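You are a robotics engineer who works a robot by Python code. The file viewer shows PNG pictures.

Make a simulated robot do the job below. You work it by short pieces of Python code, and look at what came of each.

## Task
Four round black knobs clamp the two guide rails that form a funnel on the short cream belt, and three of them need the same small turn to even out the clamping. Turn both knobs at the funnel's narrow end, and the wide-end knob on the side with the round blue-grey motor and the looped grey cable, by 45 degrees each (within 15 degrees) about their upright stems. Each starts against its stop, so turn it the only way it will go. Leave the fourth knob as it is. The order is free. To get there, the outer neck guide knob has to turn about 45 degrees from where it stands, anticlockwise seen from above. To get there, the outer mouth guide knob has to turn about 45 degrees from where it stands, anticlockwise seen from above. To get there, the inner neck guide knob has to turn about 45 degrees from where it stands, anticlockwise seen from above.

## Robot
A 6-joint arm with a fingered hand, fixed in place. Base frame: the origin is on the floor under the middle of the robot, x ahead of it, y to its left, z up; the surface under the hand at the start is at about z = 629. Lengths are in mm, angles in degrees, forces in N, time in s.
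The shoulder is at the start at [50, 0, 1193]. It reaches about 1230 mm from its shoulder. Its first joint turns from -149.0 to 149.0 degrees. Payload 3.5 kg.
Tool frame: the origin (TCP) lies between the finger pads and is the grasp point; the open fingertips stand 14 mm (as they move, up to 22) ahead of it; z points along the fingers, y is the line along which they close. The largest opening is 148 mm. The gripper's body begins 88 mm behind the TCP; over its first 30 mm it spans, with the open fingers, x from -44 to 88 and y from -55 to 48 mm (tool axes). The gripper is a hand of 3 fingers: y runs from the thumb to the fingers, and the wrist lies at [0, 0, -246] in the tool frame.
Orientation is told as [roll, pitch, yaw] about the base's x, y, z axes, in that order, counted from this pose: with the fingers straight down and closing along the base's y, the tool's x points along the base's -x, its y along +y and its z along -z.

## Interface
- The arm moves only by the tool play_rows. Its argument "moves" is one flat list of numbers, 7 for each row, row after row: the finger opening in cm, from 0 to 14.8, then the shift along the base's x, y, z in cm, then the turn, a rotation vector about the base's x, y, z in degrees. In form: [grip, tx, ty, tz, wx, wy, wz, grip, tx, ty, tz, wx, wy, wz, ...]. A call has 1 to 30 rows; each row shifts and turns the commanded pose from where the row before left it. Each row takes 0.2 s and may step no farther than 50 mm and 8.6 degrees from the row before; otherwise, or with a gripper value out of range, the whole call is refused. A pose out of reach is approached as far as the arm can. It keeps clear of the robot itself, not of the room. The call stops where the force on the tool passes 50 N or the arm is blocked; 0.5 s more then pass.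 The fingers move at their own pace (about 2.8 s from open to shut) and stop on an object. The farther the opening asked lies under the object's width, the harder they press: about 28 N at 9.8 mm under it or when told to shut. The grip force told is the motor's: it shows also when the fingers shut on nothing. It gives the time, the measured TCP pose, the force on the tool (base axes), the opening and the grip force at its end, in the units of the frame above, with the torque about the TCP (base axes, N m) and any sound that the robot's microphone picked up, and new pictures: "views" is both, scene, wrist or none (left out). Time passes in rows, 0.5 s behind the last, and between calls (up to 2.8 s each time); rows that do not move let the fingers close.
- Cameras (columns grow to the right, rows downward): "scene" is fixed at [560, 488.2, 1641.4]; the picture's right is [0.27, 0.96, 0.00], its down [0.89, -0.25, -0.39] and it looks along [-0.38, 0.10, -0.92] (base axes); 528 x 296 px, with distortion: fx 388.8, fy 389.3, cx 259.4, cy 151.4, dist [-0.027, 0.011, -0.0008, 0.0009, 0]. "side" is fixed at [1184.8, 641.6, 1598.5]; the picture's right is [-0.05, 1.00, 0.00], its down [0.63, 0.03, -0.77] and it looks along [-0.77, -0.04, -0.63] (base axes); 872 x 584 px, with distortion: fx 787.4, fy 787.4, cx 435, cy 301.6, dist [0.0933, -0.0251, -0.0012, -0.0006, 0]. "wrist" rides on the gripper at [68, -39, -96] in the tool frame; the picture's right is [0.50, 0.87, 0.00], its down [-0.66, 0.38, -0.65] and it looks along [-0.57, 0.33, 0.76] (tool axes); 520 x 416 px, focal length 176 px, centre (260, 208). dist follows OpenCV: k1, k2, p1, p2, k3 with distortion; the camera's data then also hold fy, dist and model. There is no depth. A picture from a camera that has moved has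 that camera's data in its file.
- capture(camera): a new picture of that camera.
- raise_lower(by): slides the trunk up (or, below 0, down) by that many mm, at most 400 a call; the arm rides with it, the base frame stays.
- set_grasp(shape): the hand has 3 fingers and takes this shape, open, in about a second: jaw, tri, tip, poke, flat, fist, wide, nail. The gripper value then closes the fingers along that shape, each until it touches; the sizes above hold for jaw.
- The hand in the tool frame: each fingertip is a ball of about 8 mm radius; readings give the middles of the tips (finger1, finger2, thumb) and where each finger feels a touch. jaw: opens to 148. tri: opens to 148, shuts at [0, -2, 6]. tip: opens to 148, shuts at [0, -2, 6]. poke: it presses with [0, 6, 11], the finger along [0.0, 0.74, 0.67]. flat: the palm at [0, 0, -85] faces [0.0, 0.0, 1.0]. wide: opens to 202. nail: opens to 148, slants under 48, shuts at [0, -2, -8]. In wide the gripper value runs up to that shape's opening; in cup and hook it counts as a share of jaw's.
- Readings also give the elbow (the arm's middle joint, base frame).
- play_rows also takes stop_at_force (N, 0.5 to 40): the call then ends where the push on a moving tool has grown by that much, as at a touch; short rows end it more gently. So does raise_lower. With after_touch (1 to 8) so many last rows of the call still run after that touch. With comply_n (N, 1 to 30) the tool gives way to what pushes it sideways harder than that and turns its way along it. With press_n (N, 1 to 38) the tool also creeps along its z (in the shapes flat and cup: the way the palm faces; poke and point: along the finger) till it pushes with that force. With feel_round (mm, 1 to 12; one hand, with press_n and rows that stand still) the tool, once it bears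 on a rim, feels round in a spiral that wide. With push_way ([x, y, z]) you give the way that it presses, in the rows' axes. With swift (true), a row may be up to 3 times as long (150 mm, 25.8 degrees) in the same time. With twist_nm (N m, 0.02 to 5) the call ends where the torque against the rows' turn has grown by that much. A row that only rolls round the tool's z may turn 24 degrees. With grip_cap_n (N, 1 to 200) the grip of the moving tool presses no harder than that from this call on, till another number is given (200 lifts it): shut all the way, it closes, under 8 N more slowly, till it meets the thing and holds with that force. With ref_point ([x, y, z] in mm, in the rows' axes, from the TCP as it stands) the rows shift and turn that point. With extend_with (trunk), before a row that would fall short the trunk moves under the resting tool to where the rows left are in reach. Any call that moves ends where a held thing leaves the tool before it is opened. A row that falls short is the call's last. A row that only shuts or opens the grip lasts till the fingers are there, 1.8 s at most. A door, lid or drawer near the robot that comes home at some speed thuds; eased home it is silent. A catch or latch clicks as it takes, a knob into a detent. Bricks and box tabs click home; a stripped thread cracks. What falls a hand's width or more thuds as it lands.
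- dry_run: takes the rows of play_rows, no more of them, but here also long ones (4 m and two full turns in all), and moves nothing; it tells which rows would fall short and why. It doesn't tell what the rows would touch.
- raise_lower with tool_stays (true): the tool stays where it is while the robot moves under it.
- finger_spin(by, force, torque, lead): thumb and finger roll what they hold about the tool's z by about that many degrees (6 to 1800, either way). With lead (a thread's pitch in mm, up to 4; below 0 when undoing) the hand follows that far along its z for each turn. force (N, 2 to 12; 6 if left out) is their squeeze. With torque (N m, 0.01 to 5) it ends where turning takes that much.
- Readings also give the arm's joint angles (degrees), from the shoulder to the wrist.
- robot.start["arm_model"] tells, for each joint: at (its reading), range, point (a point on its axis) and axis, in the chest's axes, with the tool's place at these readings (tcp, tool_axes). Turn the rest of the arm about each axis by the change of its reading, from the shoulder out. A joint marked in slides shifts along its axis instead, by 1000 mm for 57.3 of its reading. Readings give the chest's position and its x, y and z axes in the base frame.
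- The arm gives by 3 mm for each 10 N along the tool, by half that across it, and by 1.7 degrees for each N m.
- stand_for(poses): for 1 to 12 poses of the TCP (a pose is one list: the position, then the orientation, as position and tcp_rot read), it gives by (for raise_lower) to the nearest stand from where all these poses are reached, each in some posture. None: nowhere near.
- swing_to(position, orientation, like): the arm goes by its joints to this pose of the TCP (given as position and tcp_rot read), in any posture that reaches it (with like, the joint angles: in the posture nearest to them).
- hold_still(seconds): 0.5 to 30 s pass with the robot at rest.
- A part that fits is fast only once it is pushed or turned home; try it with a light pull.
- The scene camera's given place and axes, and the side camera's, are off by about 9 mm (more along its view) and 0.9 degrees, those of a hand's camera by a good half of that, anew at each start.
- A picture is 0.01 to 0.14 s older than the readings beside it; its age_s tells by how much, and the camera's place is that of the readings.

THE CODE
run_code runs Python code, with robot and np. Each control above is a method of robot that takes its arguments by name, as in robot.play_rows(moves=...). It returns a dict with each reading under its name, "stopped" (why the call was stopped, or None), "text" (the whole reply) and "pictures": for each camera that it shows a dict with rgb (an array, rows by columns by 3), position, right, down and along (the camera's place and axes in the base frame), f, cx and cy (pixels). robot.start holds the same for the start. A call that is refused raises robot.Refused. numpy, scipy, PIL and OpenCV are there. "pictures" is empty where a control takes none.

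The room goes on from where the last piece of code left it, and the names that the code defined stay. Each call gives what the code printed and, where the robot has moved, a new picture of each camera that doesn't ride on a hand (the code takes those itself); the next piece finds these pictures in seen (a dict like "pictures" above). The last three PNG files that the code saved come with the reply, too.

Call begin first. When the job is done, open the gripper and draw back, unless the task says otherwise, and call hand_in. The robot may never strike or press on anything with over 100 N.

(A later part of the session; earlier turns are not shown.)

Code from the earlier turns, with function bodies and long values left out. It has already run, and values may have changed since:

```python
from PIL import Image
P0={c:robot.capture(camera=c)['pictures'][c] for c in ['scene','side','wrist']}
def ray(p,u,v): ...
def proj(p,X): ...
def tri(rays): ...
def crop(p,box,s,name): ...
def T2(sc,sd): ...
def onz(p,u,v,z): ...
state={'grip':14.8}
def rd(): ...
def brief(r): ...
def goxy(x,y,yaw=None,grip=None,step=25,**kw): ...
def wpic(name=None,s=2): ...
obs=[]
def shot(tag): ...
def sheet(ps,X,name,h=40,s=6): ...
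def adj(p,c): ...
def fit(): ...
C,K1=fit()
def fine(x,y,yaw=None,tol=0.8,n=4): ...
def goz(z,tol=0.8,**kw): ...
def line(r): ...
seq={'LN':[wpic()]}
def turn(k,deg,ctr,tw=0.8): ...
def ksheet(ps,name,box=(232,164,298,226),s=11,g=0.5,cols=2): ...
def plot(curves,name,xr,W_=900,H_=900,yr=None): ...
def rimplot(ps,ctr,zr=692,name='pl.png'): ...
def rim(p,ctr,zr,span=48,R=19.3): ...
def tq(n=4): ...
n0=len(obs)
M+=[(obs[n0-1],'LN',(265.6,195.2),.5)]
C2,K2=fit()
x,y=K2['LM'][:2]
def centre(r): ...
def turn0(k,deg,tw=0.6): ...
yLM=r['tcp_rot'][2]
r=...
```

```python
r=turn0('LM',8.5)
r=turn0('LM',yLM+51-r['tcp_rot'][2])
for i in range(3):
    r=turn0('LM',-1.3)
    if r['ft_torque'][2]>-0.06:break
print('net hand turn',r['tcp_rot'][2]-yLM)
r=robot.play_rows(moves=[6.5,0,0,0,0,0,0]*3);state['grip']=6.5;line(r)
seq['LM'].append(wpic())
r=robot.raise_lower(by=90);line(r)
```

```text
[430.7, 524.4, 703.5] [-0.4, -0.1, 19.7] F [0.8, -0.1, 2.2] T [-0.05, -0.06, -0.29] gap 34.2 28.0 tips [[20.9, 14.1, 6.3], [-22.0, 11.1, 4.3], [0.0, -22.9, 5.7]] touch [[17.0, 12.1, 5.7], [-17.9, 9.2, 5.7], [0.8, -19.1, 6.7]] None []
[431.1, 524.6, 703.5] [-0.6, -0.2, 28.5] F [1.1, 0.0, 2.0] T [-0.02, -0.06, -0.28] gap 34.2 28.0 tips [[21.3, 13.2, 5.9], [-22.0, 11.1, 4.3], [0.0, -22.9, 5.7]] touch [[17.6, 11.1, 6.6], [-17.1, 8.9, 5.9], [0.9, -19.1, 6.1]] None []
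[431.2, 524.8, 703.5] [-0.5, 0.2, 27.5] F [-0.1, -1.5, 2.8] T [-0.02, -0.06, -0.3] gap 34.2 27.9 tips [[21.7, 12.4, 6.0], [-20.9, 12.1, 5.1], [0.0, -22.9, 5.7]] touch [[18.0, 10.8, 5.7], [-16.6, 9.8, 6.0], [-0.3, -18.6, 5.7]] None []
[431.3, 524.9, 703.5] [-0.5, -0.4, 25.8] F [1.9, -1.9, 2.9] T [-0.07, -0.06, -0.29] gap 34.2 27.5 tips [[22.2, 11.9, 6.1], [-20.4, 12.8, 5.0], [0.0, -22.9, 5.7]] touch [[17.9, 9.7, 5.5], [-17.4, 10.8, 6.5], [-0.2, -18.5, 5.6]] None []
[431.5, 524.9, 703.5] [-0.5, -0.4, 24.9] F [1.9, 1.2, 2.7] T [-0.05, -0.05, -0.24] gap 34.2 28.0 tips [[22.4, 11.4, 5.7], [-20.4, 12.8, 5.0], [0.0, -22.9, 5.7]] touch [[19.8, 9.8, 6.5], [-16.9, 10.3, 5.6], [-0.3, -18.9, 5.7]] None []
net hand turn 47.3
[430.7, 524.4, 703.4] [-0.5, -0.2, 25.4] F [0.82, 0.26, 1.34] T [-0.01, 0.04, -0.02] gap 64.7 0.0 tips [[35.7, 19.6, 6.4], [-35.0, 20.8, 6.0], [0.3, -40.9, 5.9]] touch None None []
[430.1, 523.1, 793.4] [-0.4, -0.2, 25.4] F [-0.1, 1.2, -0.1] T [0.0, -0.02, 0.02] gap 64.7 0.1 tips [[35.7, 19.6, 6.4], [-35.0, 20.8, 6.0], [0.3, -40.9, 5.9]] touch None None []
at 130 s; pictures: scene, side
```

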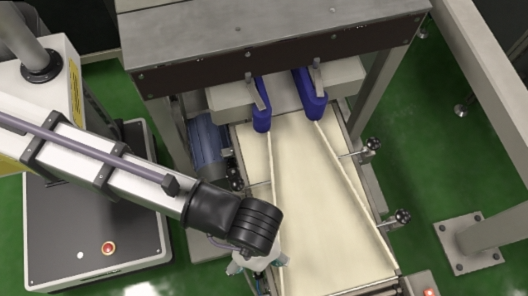

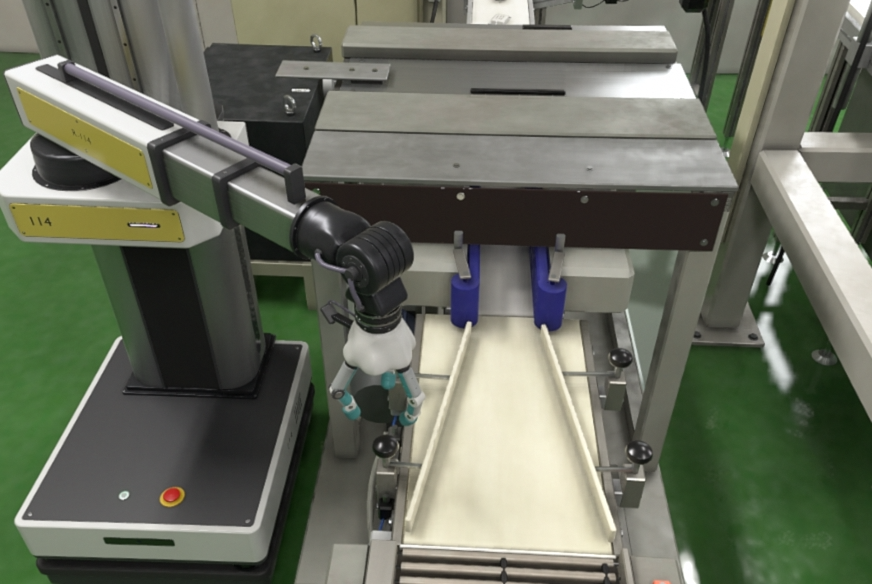

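```python
r=goxy(300,720,25);line(r)
r=goxy(222.4,894,45);line(r)
r=robot.raise_lower(by=-28)
n0=len(obs)
shot('RN')
goxy(222.4,894,-22);shot('RN')
r=robot.raise_lower(by=-27,stop_at_force=4);shot('RN');line(r)
sheet(obs[n0:],np.array([222.4,894,697.8]),'s.png')
Image.fromarray(obs[-1]['rgb']).resize((1040,832),Image.LANCZOS).save('w.png')
```

```text
[299.8, 720.8, 795.3] [-0.4, 0.1, 24.9] F [0.2, -0.2, -0.5] T [-0.01, 0.02, -0.01] gap 64.7 0.1 tips [[35.7, 19.6, 6.4], [-35.0, 20.8, 6.0], [0.3, -40.9, 5.9]] touch None None []
[221.8, 895.3, 792.6] [-0.3, -0.1, 45.2] F [0.0, -0.4, -0.3] T [0.02, -0.03, -0.03] gap 64.7 0.1 tips [[35.7, 19.6, 6.4], [-35.0, 20.8, 6.0], [0.3, -40.9, 5.9]] touch None None []
[221.1, 893.6, 738.1] [-0.6, -0.1, -21.9] F [-0.8, 0.7, 0.2] T [-0.04, 0.03, 0.02] gap 64.7 0.0 tips [[35.7, 19.6, 6.4], [-35.0, 20.8, 6.0], [0.3, -40.9, 5.9]] touch None None []
221 120
222 121
222 134
at 144 s; pictures: scene, side, s.png, w.png
```

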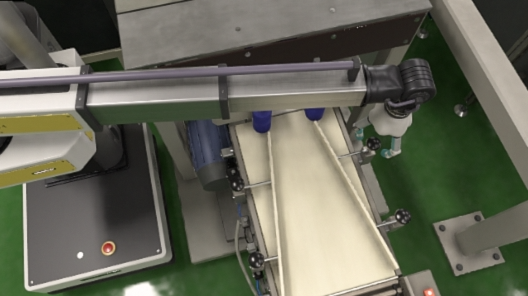

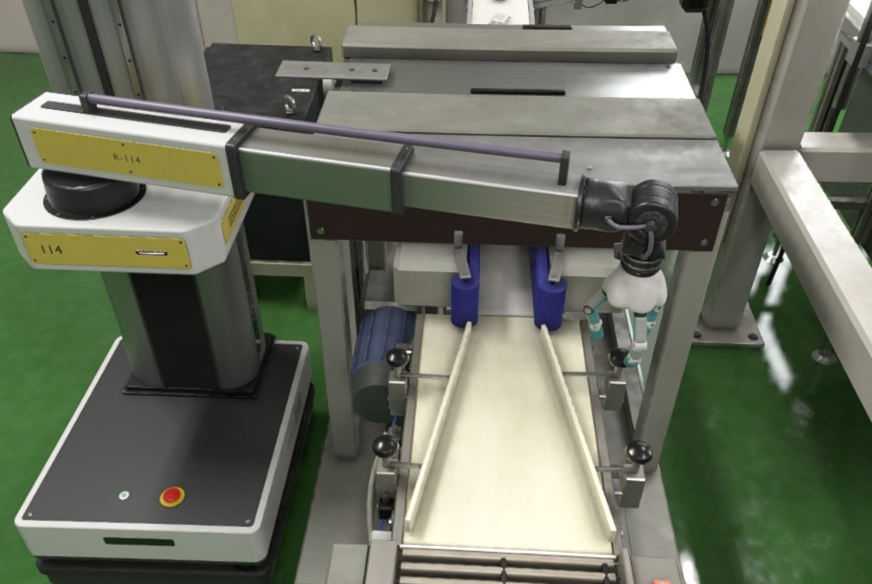

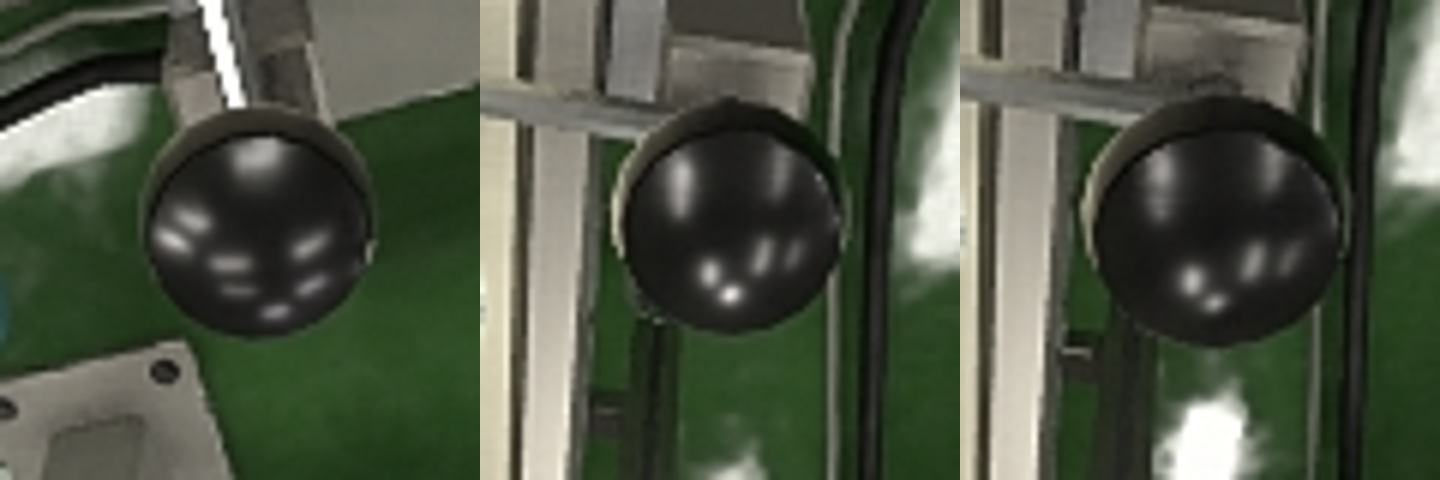

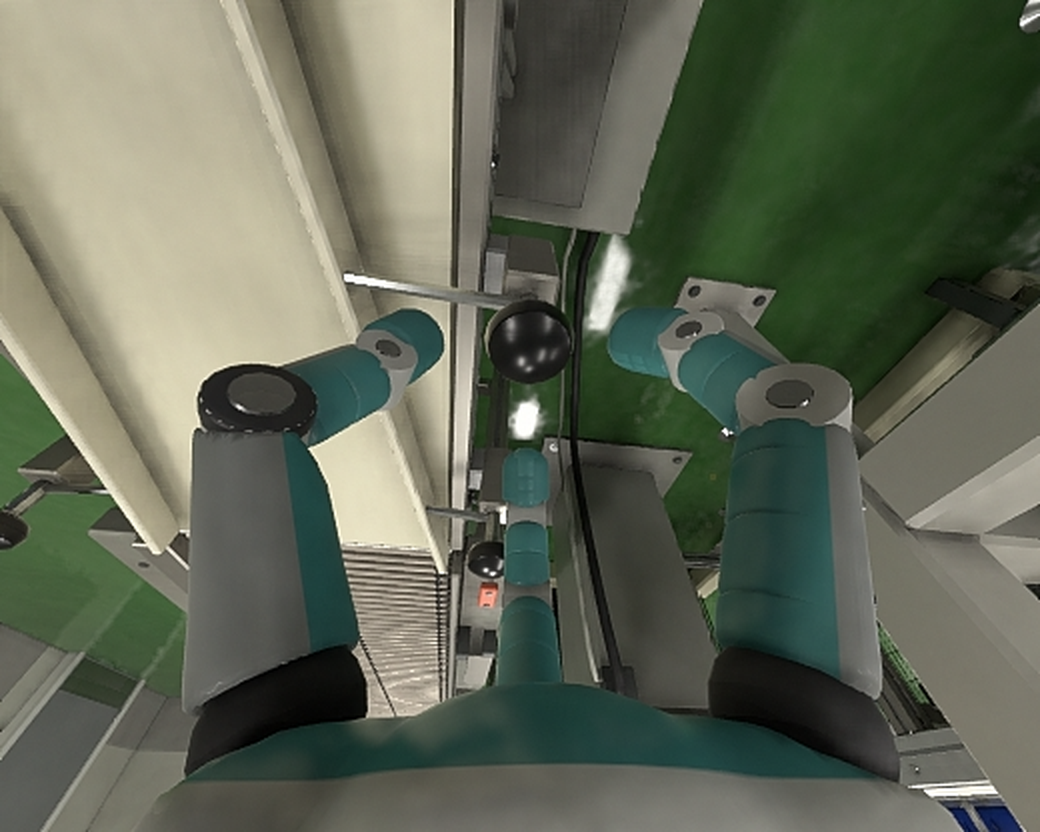

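```python
M+=[(p,'RN',c,.5) for p,c in zip(obs[n0:],[(263.6,156.5),(263.2,156.5),(263.75,170.25)])]
C2,K2=fit()
x,y=K2['RN'][:2]
fine(x,y,-22)
r=goz(702.8,stop_at_force=4);line(r)
fine(x,y,-22)
r=robot.play_rows(moves=[2.5,0,0,0,0,0,0]*6,grip_cap_n=8);line(r);state['grip']=2.5
cRN=centre(r)
p=wpic('w.png')
```

```text
cam [-2.64  0.09  0.22  0.51 -0.26 -0.14] [0.41 1.98 2.29 0.12 0.1  0.11]
[[240.6 524.1 696.5]
 [221.  893.3 695.9]
 [431.1 524.2 696.6]
 [421.4 893.9 694.8]]
[[0.3 0.2 3.1]
 [0.4 0.4 3.2]
 [0.4 0.3 3.1]
 [3.4 4.2 4.3]]
[ 2.5  1.1 -2.1 -0.9  1.1 -1.4  1.6  1.2 -3.3  0.5  2.6  1.3 -0.7  0.3
 -0.8  0.3  1.2  0.6 -0.8  0.8  0.4 -1.2  0.2 -1.2 -0.9 -0.9 -0.2  0.8
  0.2 -0.6  0.2  0.4 -1.4 -1.3 -1.5 -1.4  2.3  0.5  0.2  0.3  0.1 -0.4
  0.2  1.1  0.1 -0.4]
at [221.1, 893.6, 738.1] [-0.6, -0.1, -21.9]
[219.6, 892.6, 703.5] [-0.6, -0.1, -21.9] F [-0.03, 0.23, -0.22] T [0.04, -0.01, 0.01] gap 64.7 0.0 tips [[35.7, 19.6, 6.4], [-35.0, 20.8, 6.0], [0.3, -40.9, 5.9]] touch None None []
at [220.9, 894.0, 701.8] [-0.1, 0.0, -22.0]
[220.7, 894.2, 701.5] [-0.1, 0.0, -22.0] F [-0.5, 0.05, -0.07] T [0.0, 0.03, -0.04] gap 37.1 5.6 tips [[22.8, 13.0, 6.0], [-21.8, 12.9, 6.0], [1.0, -26.3, 5.8]] touch [[17.4, 11.4, 5.4], [-16.3, 9.6, 5.8], [-1.0, -20.2, 6.1]] None []
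offset [ 0.5 -0.3] centre [220.1 894.1]
at 157 s; pictures: scene, side, w.png
```

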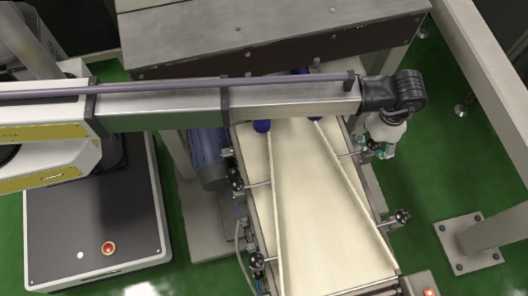

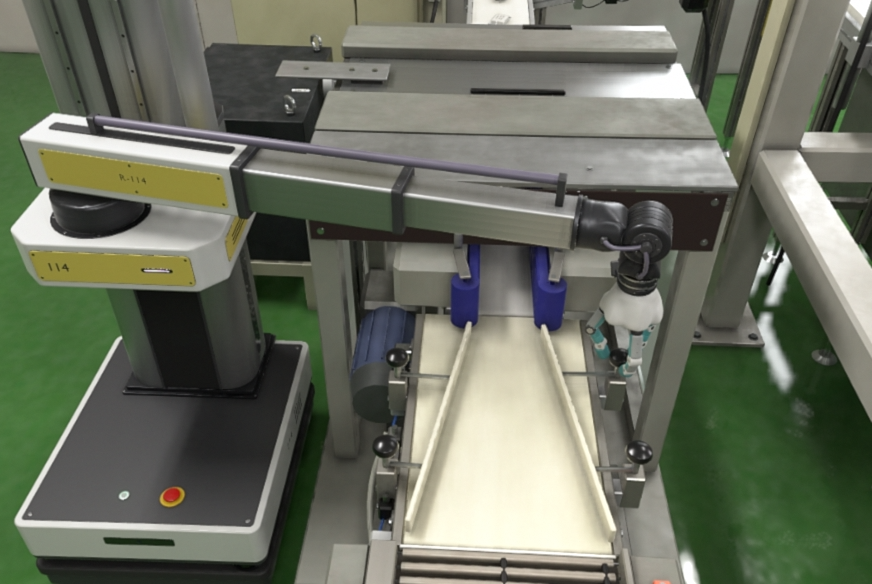

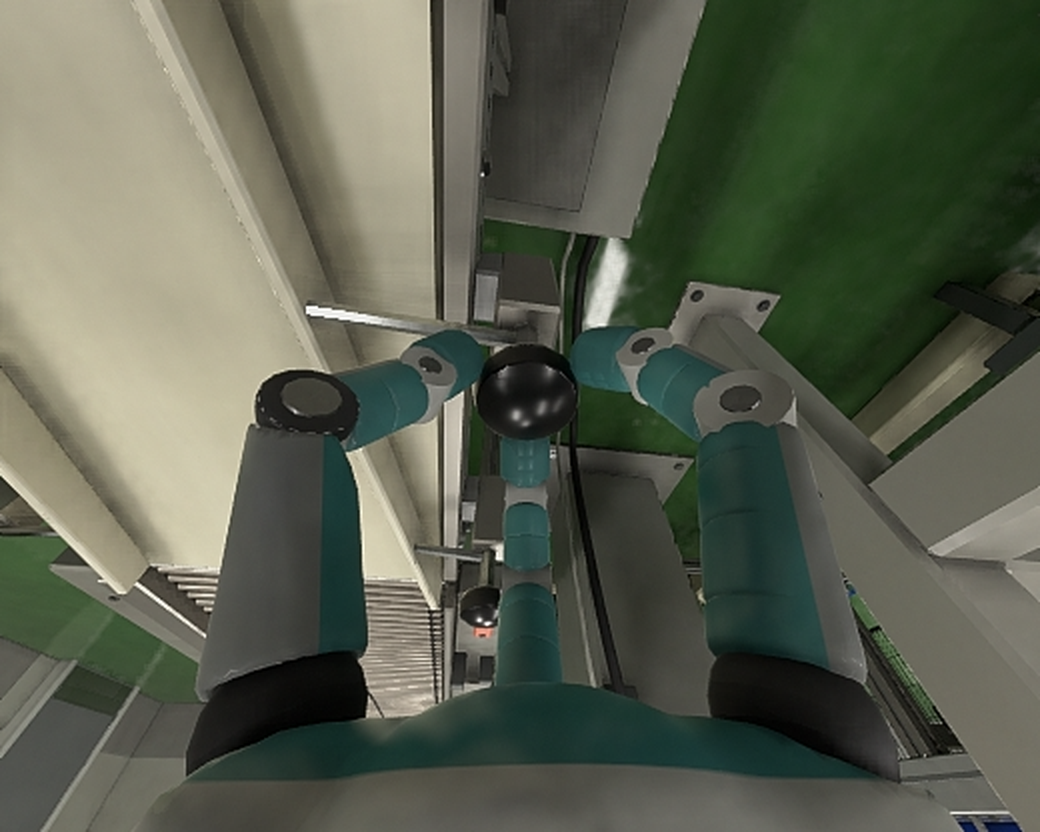

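```python
r=robot.play_rows(moves=[1.8,0,0,0,0,0,0]*8,grip_cap_n=200);line(r);state['grip']=1.8
yRN=r['tcp_rot'][2];seq['RN']=[wpic()]
for d in [3.5,3.5,5,8,8,8]:
    r=turn0('RN',d)
    if r['stopped'] or abs(r['ft_torque'][2])>0.55:break
else:
    print('back')
    for d in [-4,-4,-4,-4]:
        r=turn0('RN',d,tw=0.8)
        if r['stopped'] or abs(r['ft_torque'][2])>0.45:break
```

```text
[220.7, 894.2, 701.3] [-0.2, 0.0, -22.0] F [-1.28, -0.57, -0.3] T [0.0, -0.03, 0.02] gap 37.1 20.2 tips [[21.8, 12.1, 4.3], [-21.4, 12.1, 4.9], [-0.4, -24.4, 4.8]] touch [[16.7, 10.0, 4.3], [-17.3, 9.9, 5.7], [0.7, -20.0, 4.8]] None []
[220.4, 896.4, 702.7] [-0.4, 0.1, -18.7] F [-2.5, -1.3, -1.1] T [-0.01, -0.03, -0.16] gap 37.1 28.2 tips [[20.9, 13.3, 5.1], [-21.9, 10.9, 4.7], [-0.4, -24.4, 4.8]] touch [[18.1, 11.0, 5.2], [-18.1, 9.0, 4.7], [-0.6, -19.1, 4.4]] None []
[220.3, 896.4, 702.7] [-0.5, 0.2, -15.3] F [-5.7, 0.1, -1.6] T [-0.01, -0.01, -0.29] gap 36.9 27.7 tips [[20.0, 13.7, 4.8], [-22.8, 10.5, 5.2], [0.3, -24.2, 4.2]] touch [[15.3, 12.0, 4.2], [-17.8, 7.4, 4.8], [0.7, -20.6, 4.7]] None []
[220.4, 896.4, 702.7] [-0.4, -0.2, -10.6] F [-3.3, -1.2, -1.0] T [-0.01, 0.02, -0.29] gap 37.0 28.4 tips [[20.0, 13.7, 4.8], [-22.8, 10.5, 5.2], [0.3, -24.2, 4.2]] touch [[16.4, 11.5, 4.7], [-18.3, 8.7, 5.4], [1.3, -20.3, 4.0]] None []
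[220.7, 896.3, 702.7] [-0.2, 0.0, -2.5] F [-3.3, -1.8, -1.2] T [-0.05, -0.01, -0.3] gap 37.6 28.2 tips [[21.3, 12.8, 4.9], [-20.8, 10.7, 4.8], [0.3, -24.2, 4.2]] touch [[17.4, 10.5, 5.5], [-16.6, 8.8, 5.0], [1.0, -19.2, 5.2]] None []
[221.2, 893.7, 703.4] [-0.5, 0.1, 5.5] F [-1.4, -0.7, -1.0] T [0.0, 0.01, -0.29] gap 37.6 28.5 tips [[22.3, 12.2, 5.0], [-19.7, 12.5, 5.1], [0.3, -24.2, 4.2]] touch [[18.4, 10.2, 4.2], [-16.5, 9.0, 5.3], [0.1, -20.3, 5.0]] None []
[221.5, 893.7, 703.4] [-0.2, 0.1, 13.4] F [-2.3, 2.0, -0.9] T [-0.07, 0.06, -0.25] gap 37.6 27.8 tips [[22.9, 10.8, 5.2], [-19.7, 12.5, 5.1], [0.3, -24.2, 4.2]] touch [[18.9, 9.7, 4.7], [-16.6, 11.4, 5.2], [0.3, -20.1, 5.5]] None []
back
[221.4, 895.3, 702.7] [-0.6, 0.0, 10.0] F [-1.4, 2.8, 0.5] T [0.03, 0.0, -0.05] gap 37.6 27.6 tips [[23.8, 9.7, 5.3], [-18.9, 14.3, 5.3], [-0.6, -24.6, 4.1]] touch [[20.0, 9.7, 5.4], [-15.1, 11.2, 5.0], [-0.2, -19.3, 5.1]] None []
[221.8, 895.2, 702.8] [-0.5, -0.1, 6.3] F [0.2, 2.0, 0.1] T [-0.01, 0.0, 0.24] gap 37.3 27.7 tips [[24.9, 10.4, 4.6], [-18.2, 14.9, 4.7], [0.1, -24.1, 4.7]] touch [[19.9, 7.6, 5.5], [-13.6, 11.9, 4.6], [-0.1, -19.3, 4.5]] None []
[221.4, 895.0, 702.8] [-0.5, -0.1, 2.8] F [0.2, 2.4, 0.1] T [-0.01, 0.01, 0.3] gap 37.3 27.6 tips [[23.6, 10.6, 4.7], [-18.6, 14.1, 4.7], [-0.3, -23.9, 3.9]] touch [[20.1, 8.8, 5.5], [-15.5, 11.1, 4.3], [0.1, -19.1, 5.2]] None []
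[221.0, 895.1, 703.0] [-0.1, -0.2, -1.3] F [-1.3, -0.8, 0.3] T [-0.02, 0.01, 0.27] gap 37.2 27.7 tips [[23.4, 10.8, 5.0], [-18.4, 13.2, 4.3], [0.1, -23.6, 5.0]] touch [[19.3, 9.6, 5.0], [-15.1, 11.0, 5.8], [-0.2, -19.6, 6.8]] None []
at 168 s; pictures: scene, side
```

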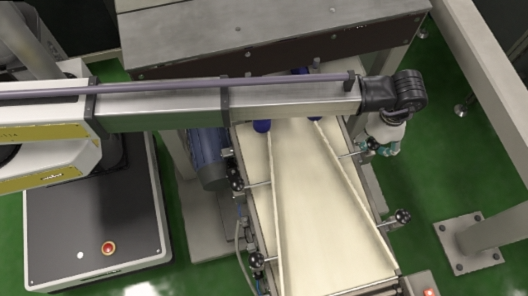

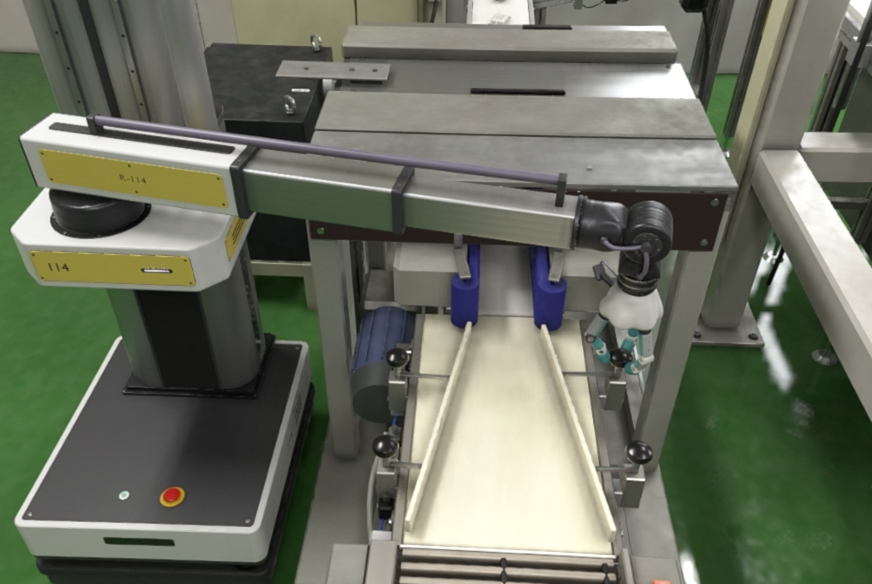

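```python
r=turn0('RN',12)
r=robot.play_rows(moves=[1.8,0,0,0,0,0,0]*3,grip_cap_n=19);line(r)
for d in [3,3]: r=turn0('RN',d)
r=robot.play_rows(moves=[1.8,0,0,0,0,0,0]*3,grip_cap_n=200);line(r)
r=turn0('RN',yRN+49-r['tcp_rot'][2])
r=turn0('RN',-2.5)
print('net hand turn',r['tcp_rot'][2]-yRN)
r=robot.play_rows(moves=[6.5,0,0,0,0,0,0]*3);state['grip']=6.5;line(r)
r=robot.raise_lower(by=120);line(r)
```

```text
[219.7, 894.4, 702.4] [-0.4, 0.0, 10.2] F [-5.5, 0.0, 0.4] T [-0.03, -0.02, -0.01] gap 36.8 27.6 tips [[19.4, 14.9, 3.5], [-22.1, 9.4, 5.1], [0.1, -23.6, 5.0]] touch [[14.6, 13.0, 6.3], [-18.8, 8.1, 6.1], [0.5, -20.6, 5.9]] None []
[220.0, 894.4, 702.5] [-0.4, 0.0, 9.9] F [-4.98, 0.12, 0.16] T [-0.03, -0.02, -0.16] gap 37.1 19.7 tips [[19.5, 16.0, 4.1], [-24.4, 10.0, 5.2], [0.1, -23.6, 5.0]] touch [[14.6, 12.4, 6.0], [-19.8, 8.4, 5.6], [-0.3, -19.6, 6.9]] None []
[220.6, 895.4, 702.7] [-0.4, 0.0, 12.4] F [-3.5, -2.8, 1.1] T [-0.06, 0.0, -0.27] gap 37.1 19.4 tips [[19.4, 13.7, 4.3], [-24.4, 10.0, 5.2], [0.1, -23.6, 5.0]] touch [[16.0, 12.3, 5.4], [-17.4, 8.3, 6.1], [-0.2, -19.6, 5.6]] None []
[219.9, 895.0, 702.2] [-0.2, -0.2, 15.5] F [-3.2, -0.1, 2.0] T [-0.07, -0.04, -0.3] gap 36.8 18.6 tips [[20.7, 12.7, 4.6], [-22.7, 10.7, 5.4], [0.1, -23.6, 5.0]] touch [[16.8, 11.9, 6.2], [-17.3, 8.7, 6.3], [1.1, -20.2, 6.0]] None []
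[220.4, 895.0, 702.2] [-0.2, -0.2, 15.5] F [-2.65, 0.05, 2.83] T [-0.03, 0.01, -0.3] gap 37.4 28.4 tips [[21.2, 12.9, 5.4], [-20.3, 12.1, 4.9], [0.1, -23.6, 5.0]] touch [[17.9, 11.1, 5.8], [-16.0, 10.3, 6.9], [0.5, -19.0, 6.6]] None []
[221.4, 894.5, 702.6] [-0.3, -0.1, 26.6] F [-2.1, 2.9, 4.2] T [-0.02, 0.01, -0.31] gap 37.3 27.6 tips [[21.2, 12.9, 5.4], [-20.3, 12.1, 4.9], [0.1, -23.6, 5.0]] touch [[17.9, 10.7, 5.6], [-16.7, 9.3, 7.0], [0.8, -19.5, 6.3]] None []
[221.6, 894.6, 702.6] [-0.4, -0.2, 24.8] F [-0.8, 2.2, 4.5] T [-0.01, 0.02, -0.26] gap 37.3 28.1 tips [[21.7, 12.1, 5.7], [-20.1, 13.1, 4.9], [0.1, -23.6, 5.0]] touch [[18.8, 10.3, 6.3], [-15.5, 10.5, 5.9], [0.4, -18.6, 5.6]] None []
net hand turn 46.8
[221.6, 894.7, 702.4] [-0.4, -0.2, 24.8] F [-0.26, 0.07, 1.42] T [-0.01, 0.03, 0.01] gap 64.8 0.1 tips [[35.1, 19.5, 5.6], [-34.7, 20.1, 5.7], [-0.5, -40.5, 5.7]] touch None None []
[221.2, 895.9, 821.2] [-0.4, -0.2, 24.8] F [0.6, 0.5, -0.3] T [-0.01, 0.01, 0.02] gap 64.8 0.0 tips [[35.1, 19.5, 5.6], [-34.7, 20.1, 5.7], [-0.5, -40.5, 5.7]] touch None None []
at 179 s; pictures: scene, side
```

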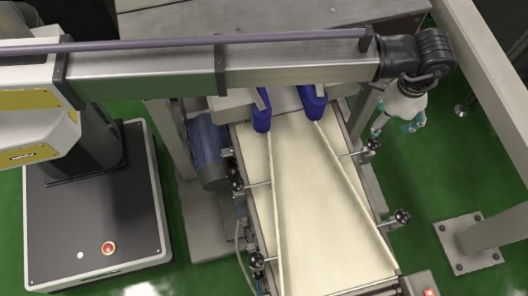

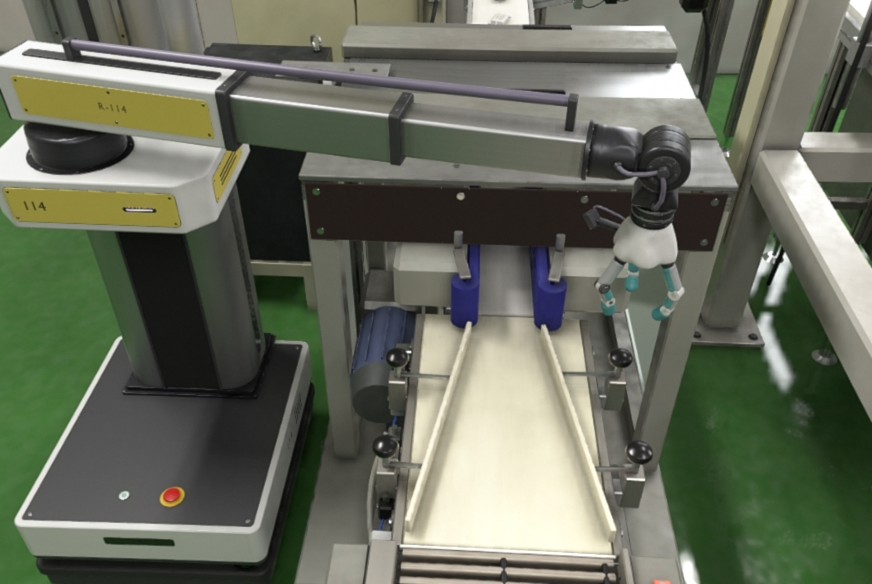

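```python
r=robot.raise_lower(by=135);line(r)
r=goxy(120,650,0,grip=14.8);line(r)
r=robot.hold_still(seconds=2);line(r)
p=robot.capture(camera='side')['pictures']['side']
box=(330,220,700,584)
a=Image.fromarray(P0['side']['rgb']).crop(box);b=Image.fromarray(p['rgb']).crop(box)
im=Image.fromarray(np.hstack([np.array(a),np.array(b)]));im.resize((im.width*2,im.height*2),Image.LANCZOS).save('cmp.png')
```

```text
[221.2, 894.5, 957.4] [-0.4, -0.2, 24.8] F [-0.7, -0.1, -0.2] T [0.01, 0.0, 0.02] gap 64.8 0.1 tips [[35.1, 19.5, 5.6], [-34.7, 20.1, 5.7], [-0.5, -40.5, 5.7]] touch None None []
[122.0, 648.9, 957.4] [-0.3, -0.2, 0.2] F [0.2, 0.0, 0.5] T [-0.02, 0.0, 0.0] gap 146.3 0.0 tips [[70.6, 41.3, 6.3], [-70.6, 41.4, 6.3], [0.7, -82.1, 6.0]] touch None None []
[121.7, 648.7, 957.4] [-0.3, -0.2, 0.3] F [-0.11, -0.02, 0.17] T [0.02, -0.01, -0.03] gap 146.3 0.1 tips [[70.6, 41.3, 6.3], [-70.6, 41.4, 6.3], [0.7, -82.1, 6.0]] touch None None []
at 187 s; pictures: scene, side, cmp.png
```

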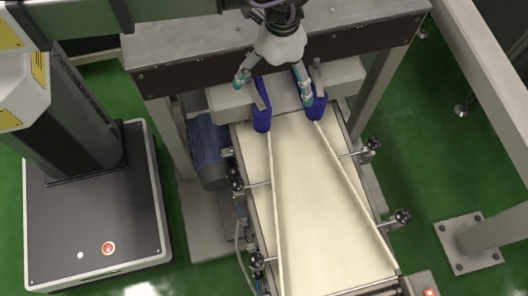

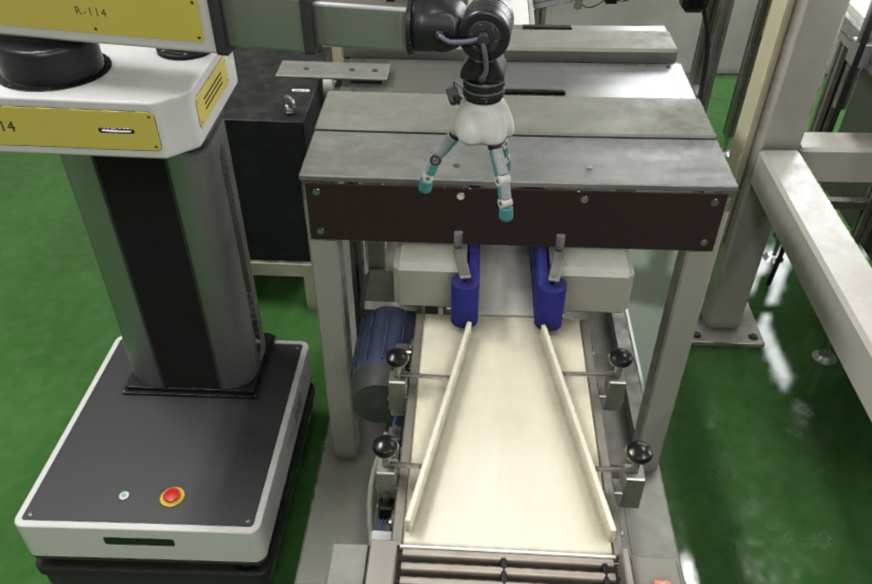

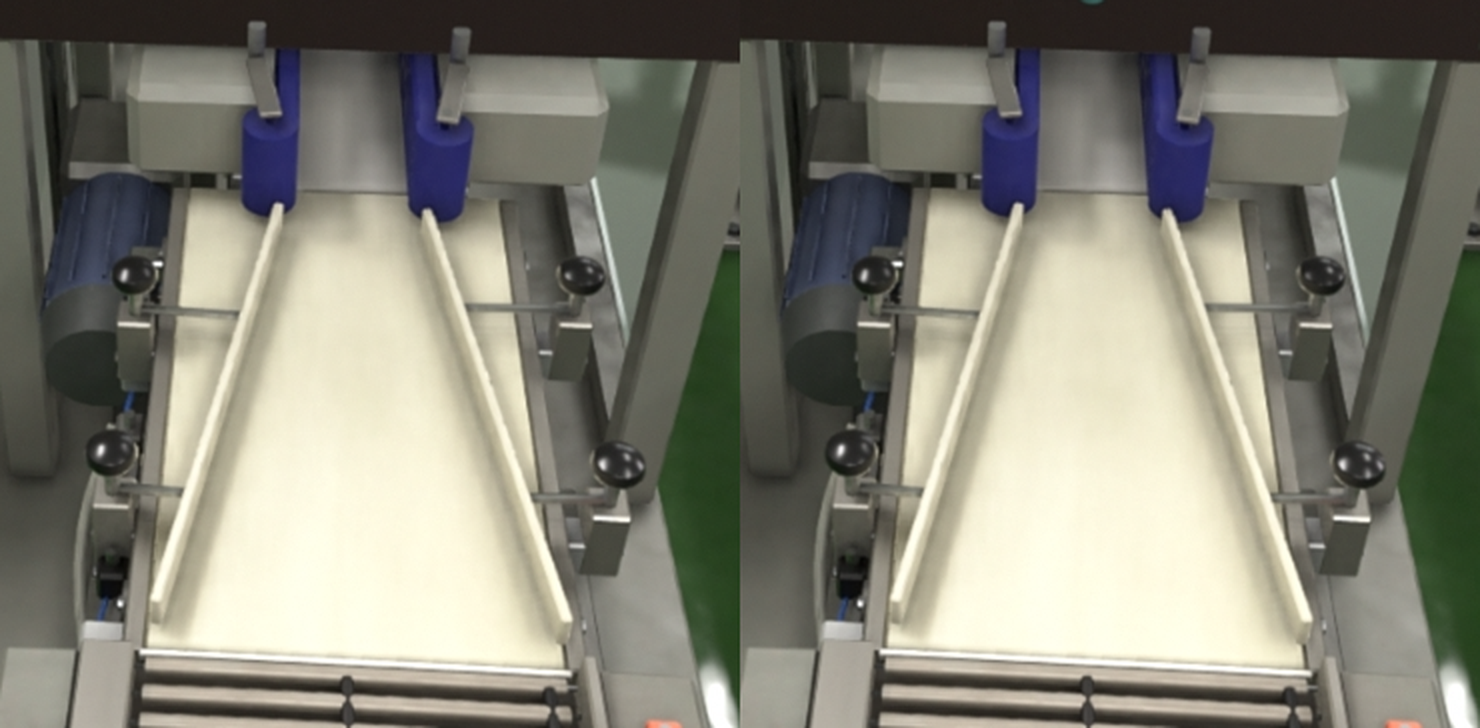

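Request:
hand_in()

```text
Handed in.
```

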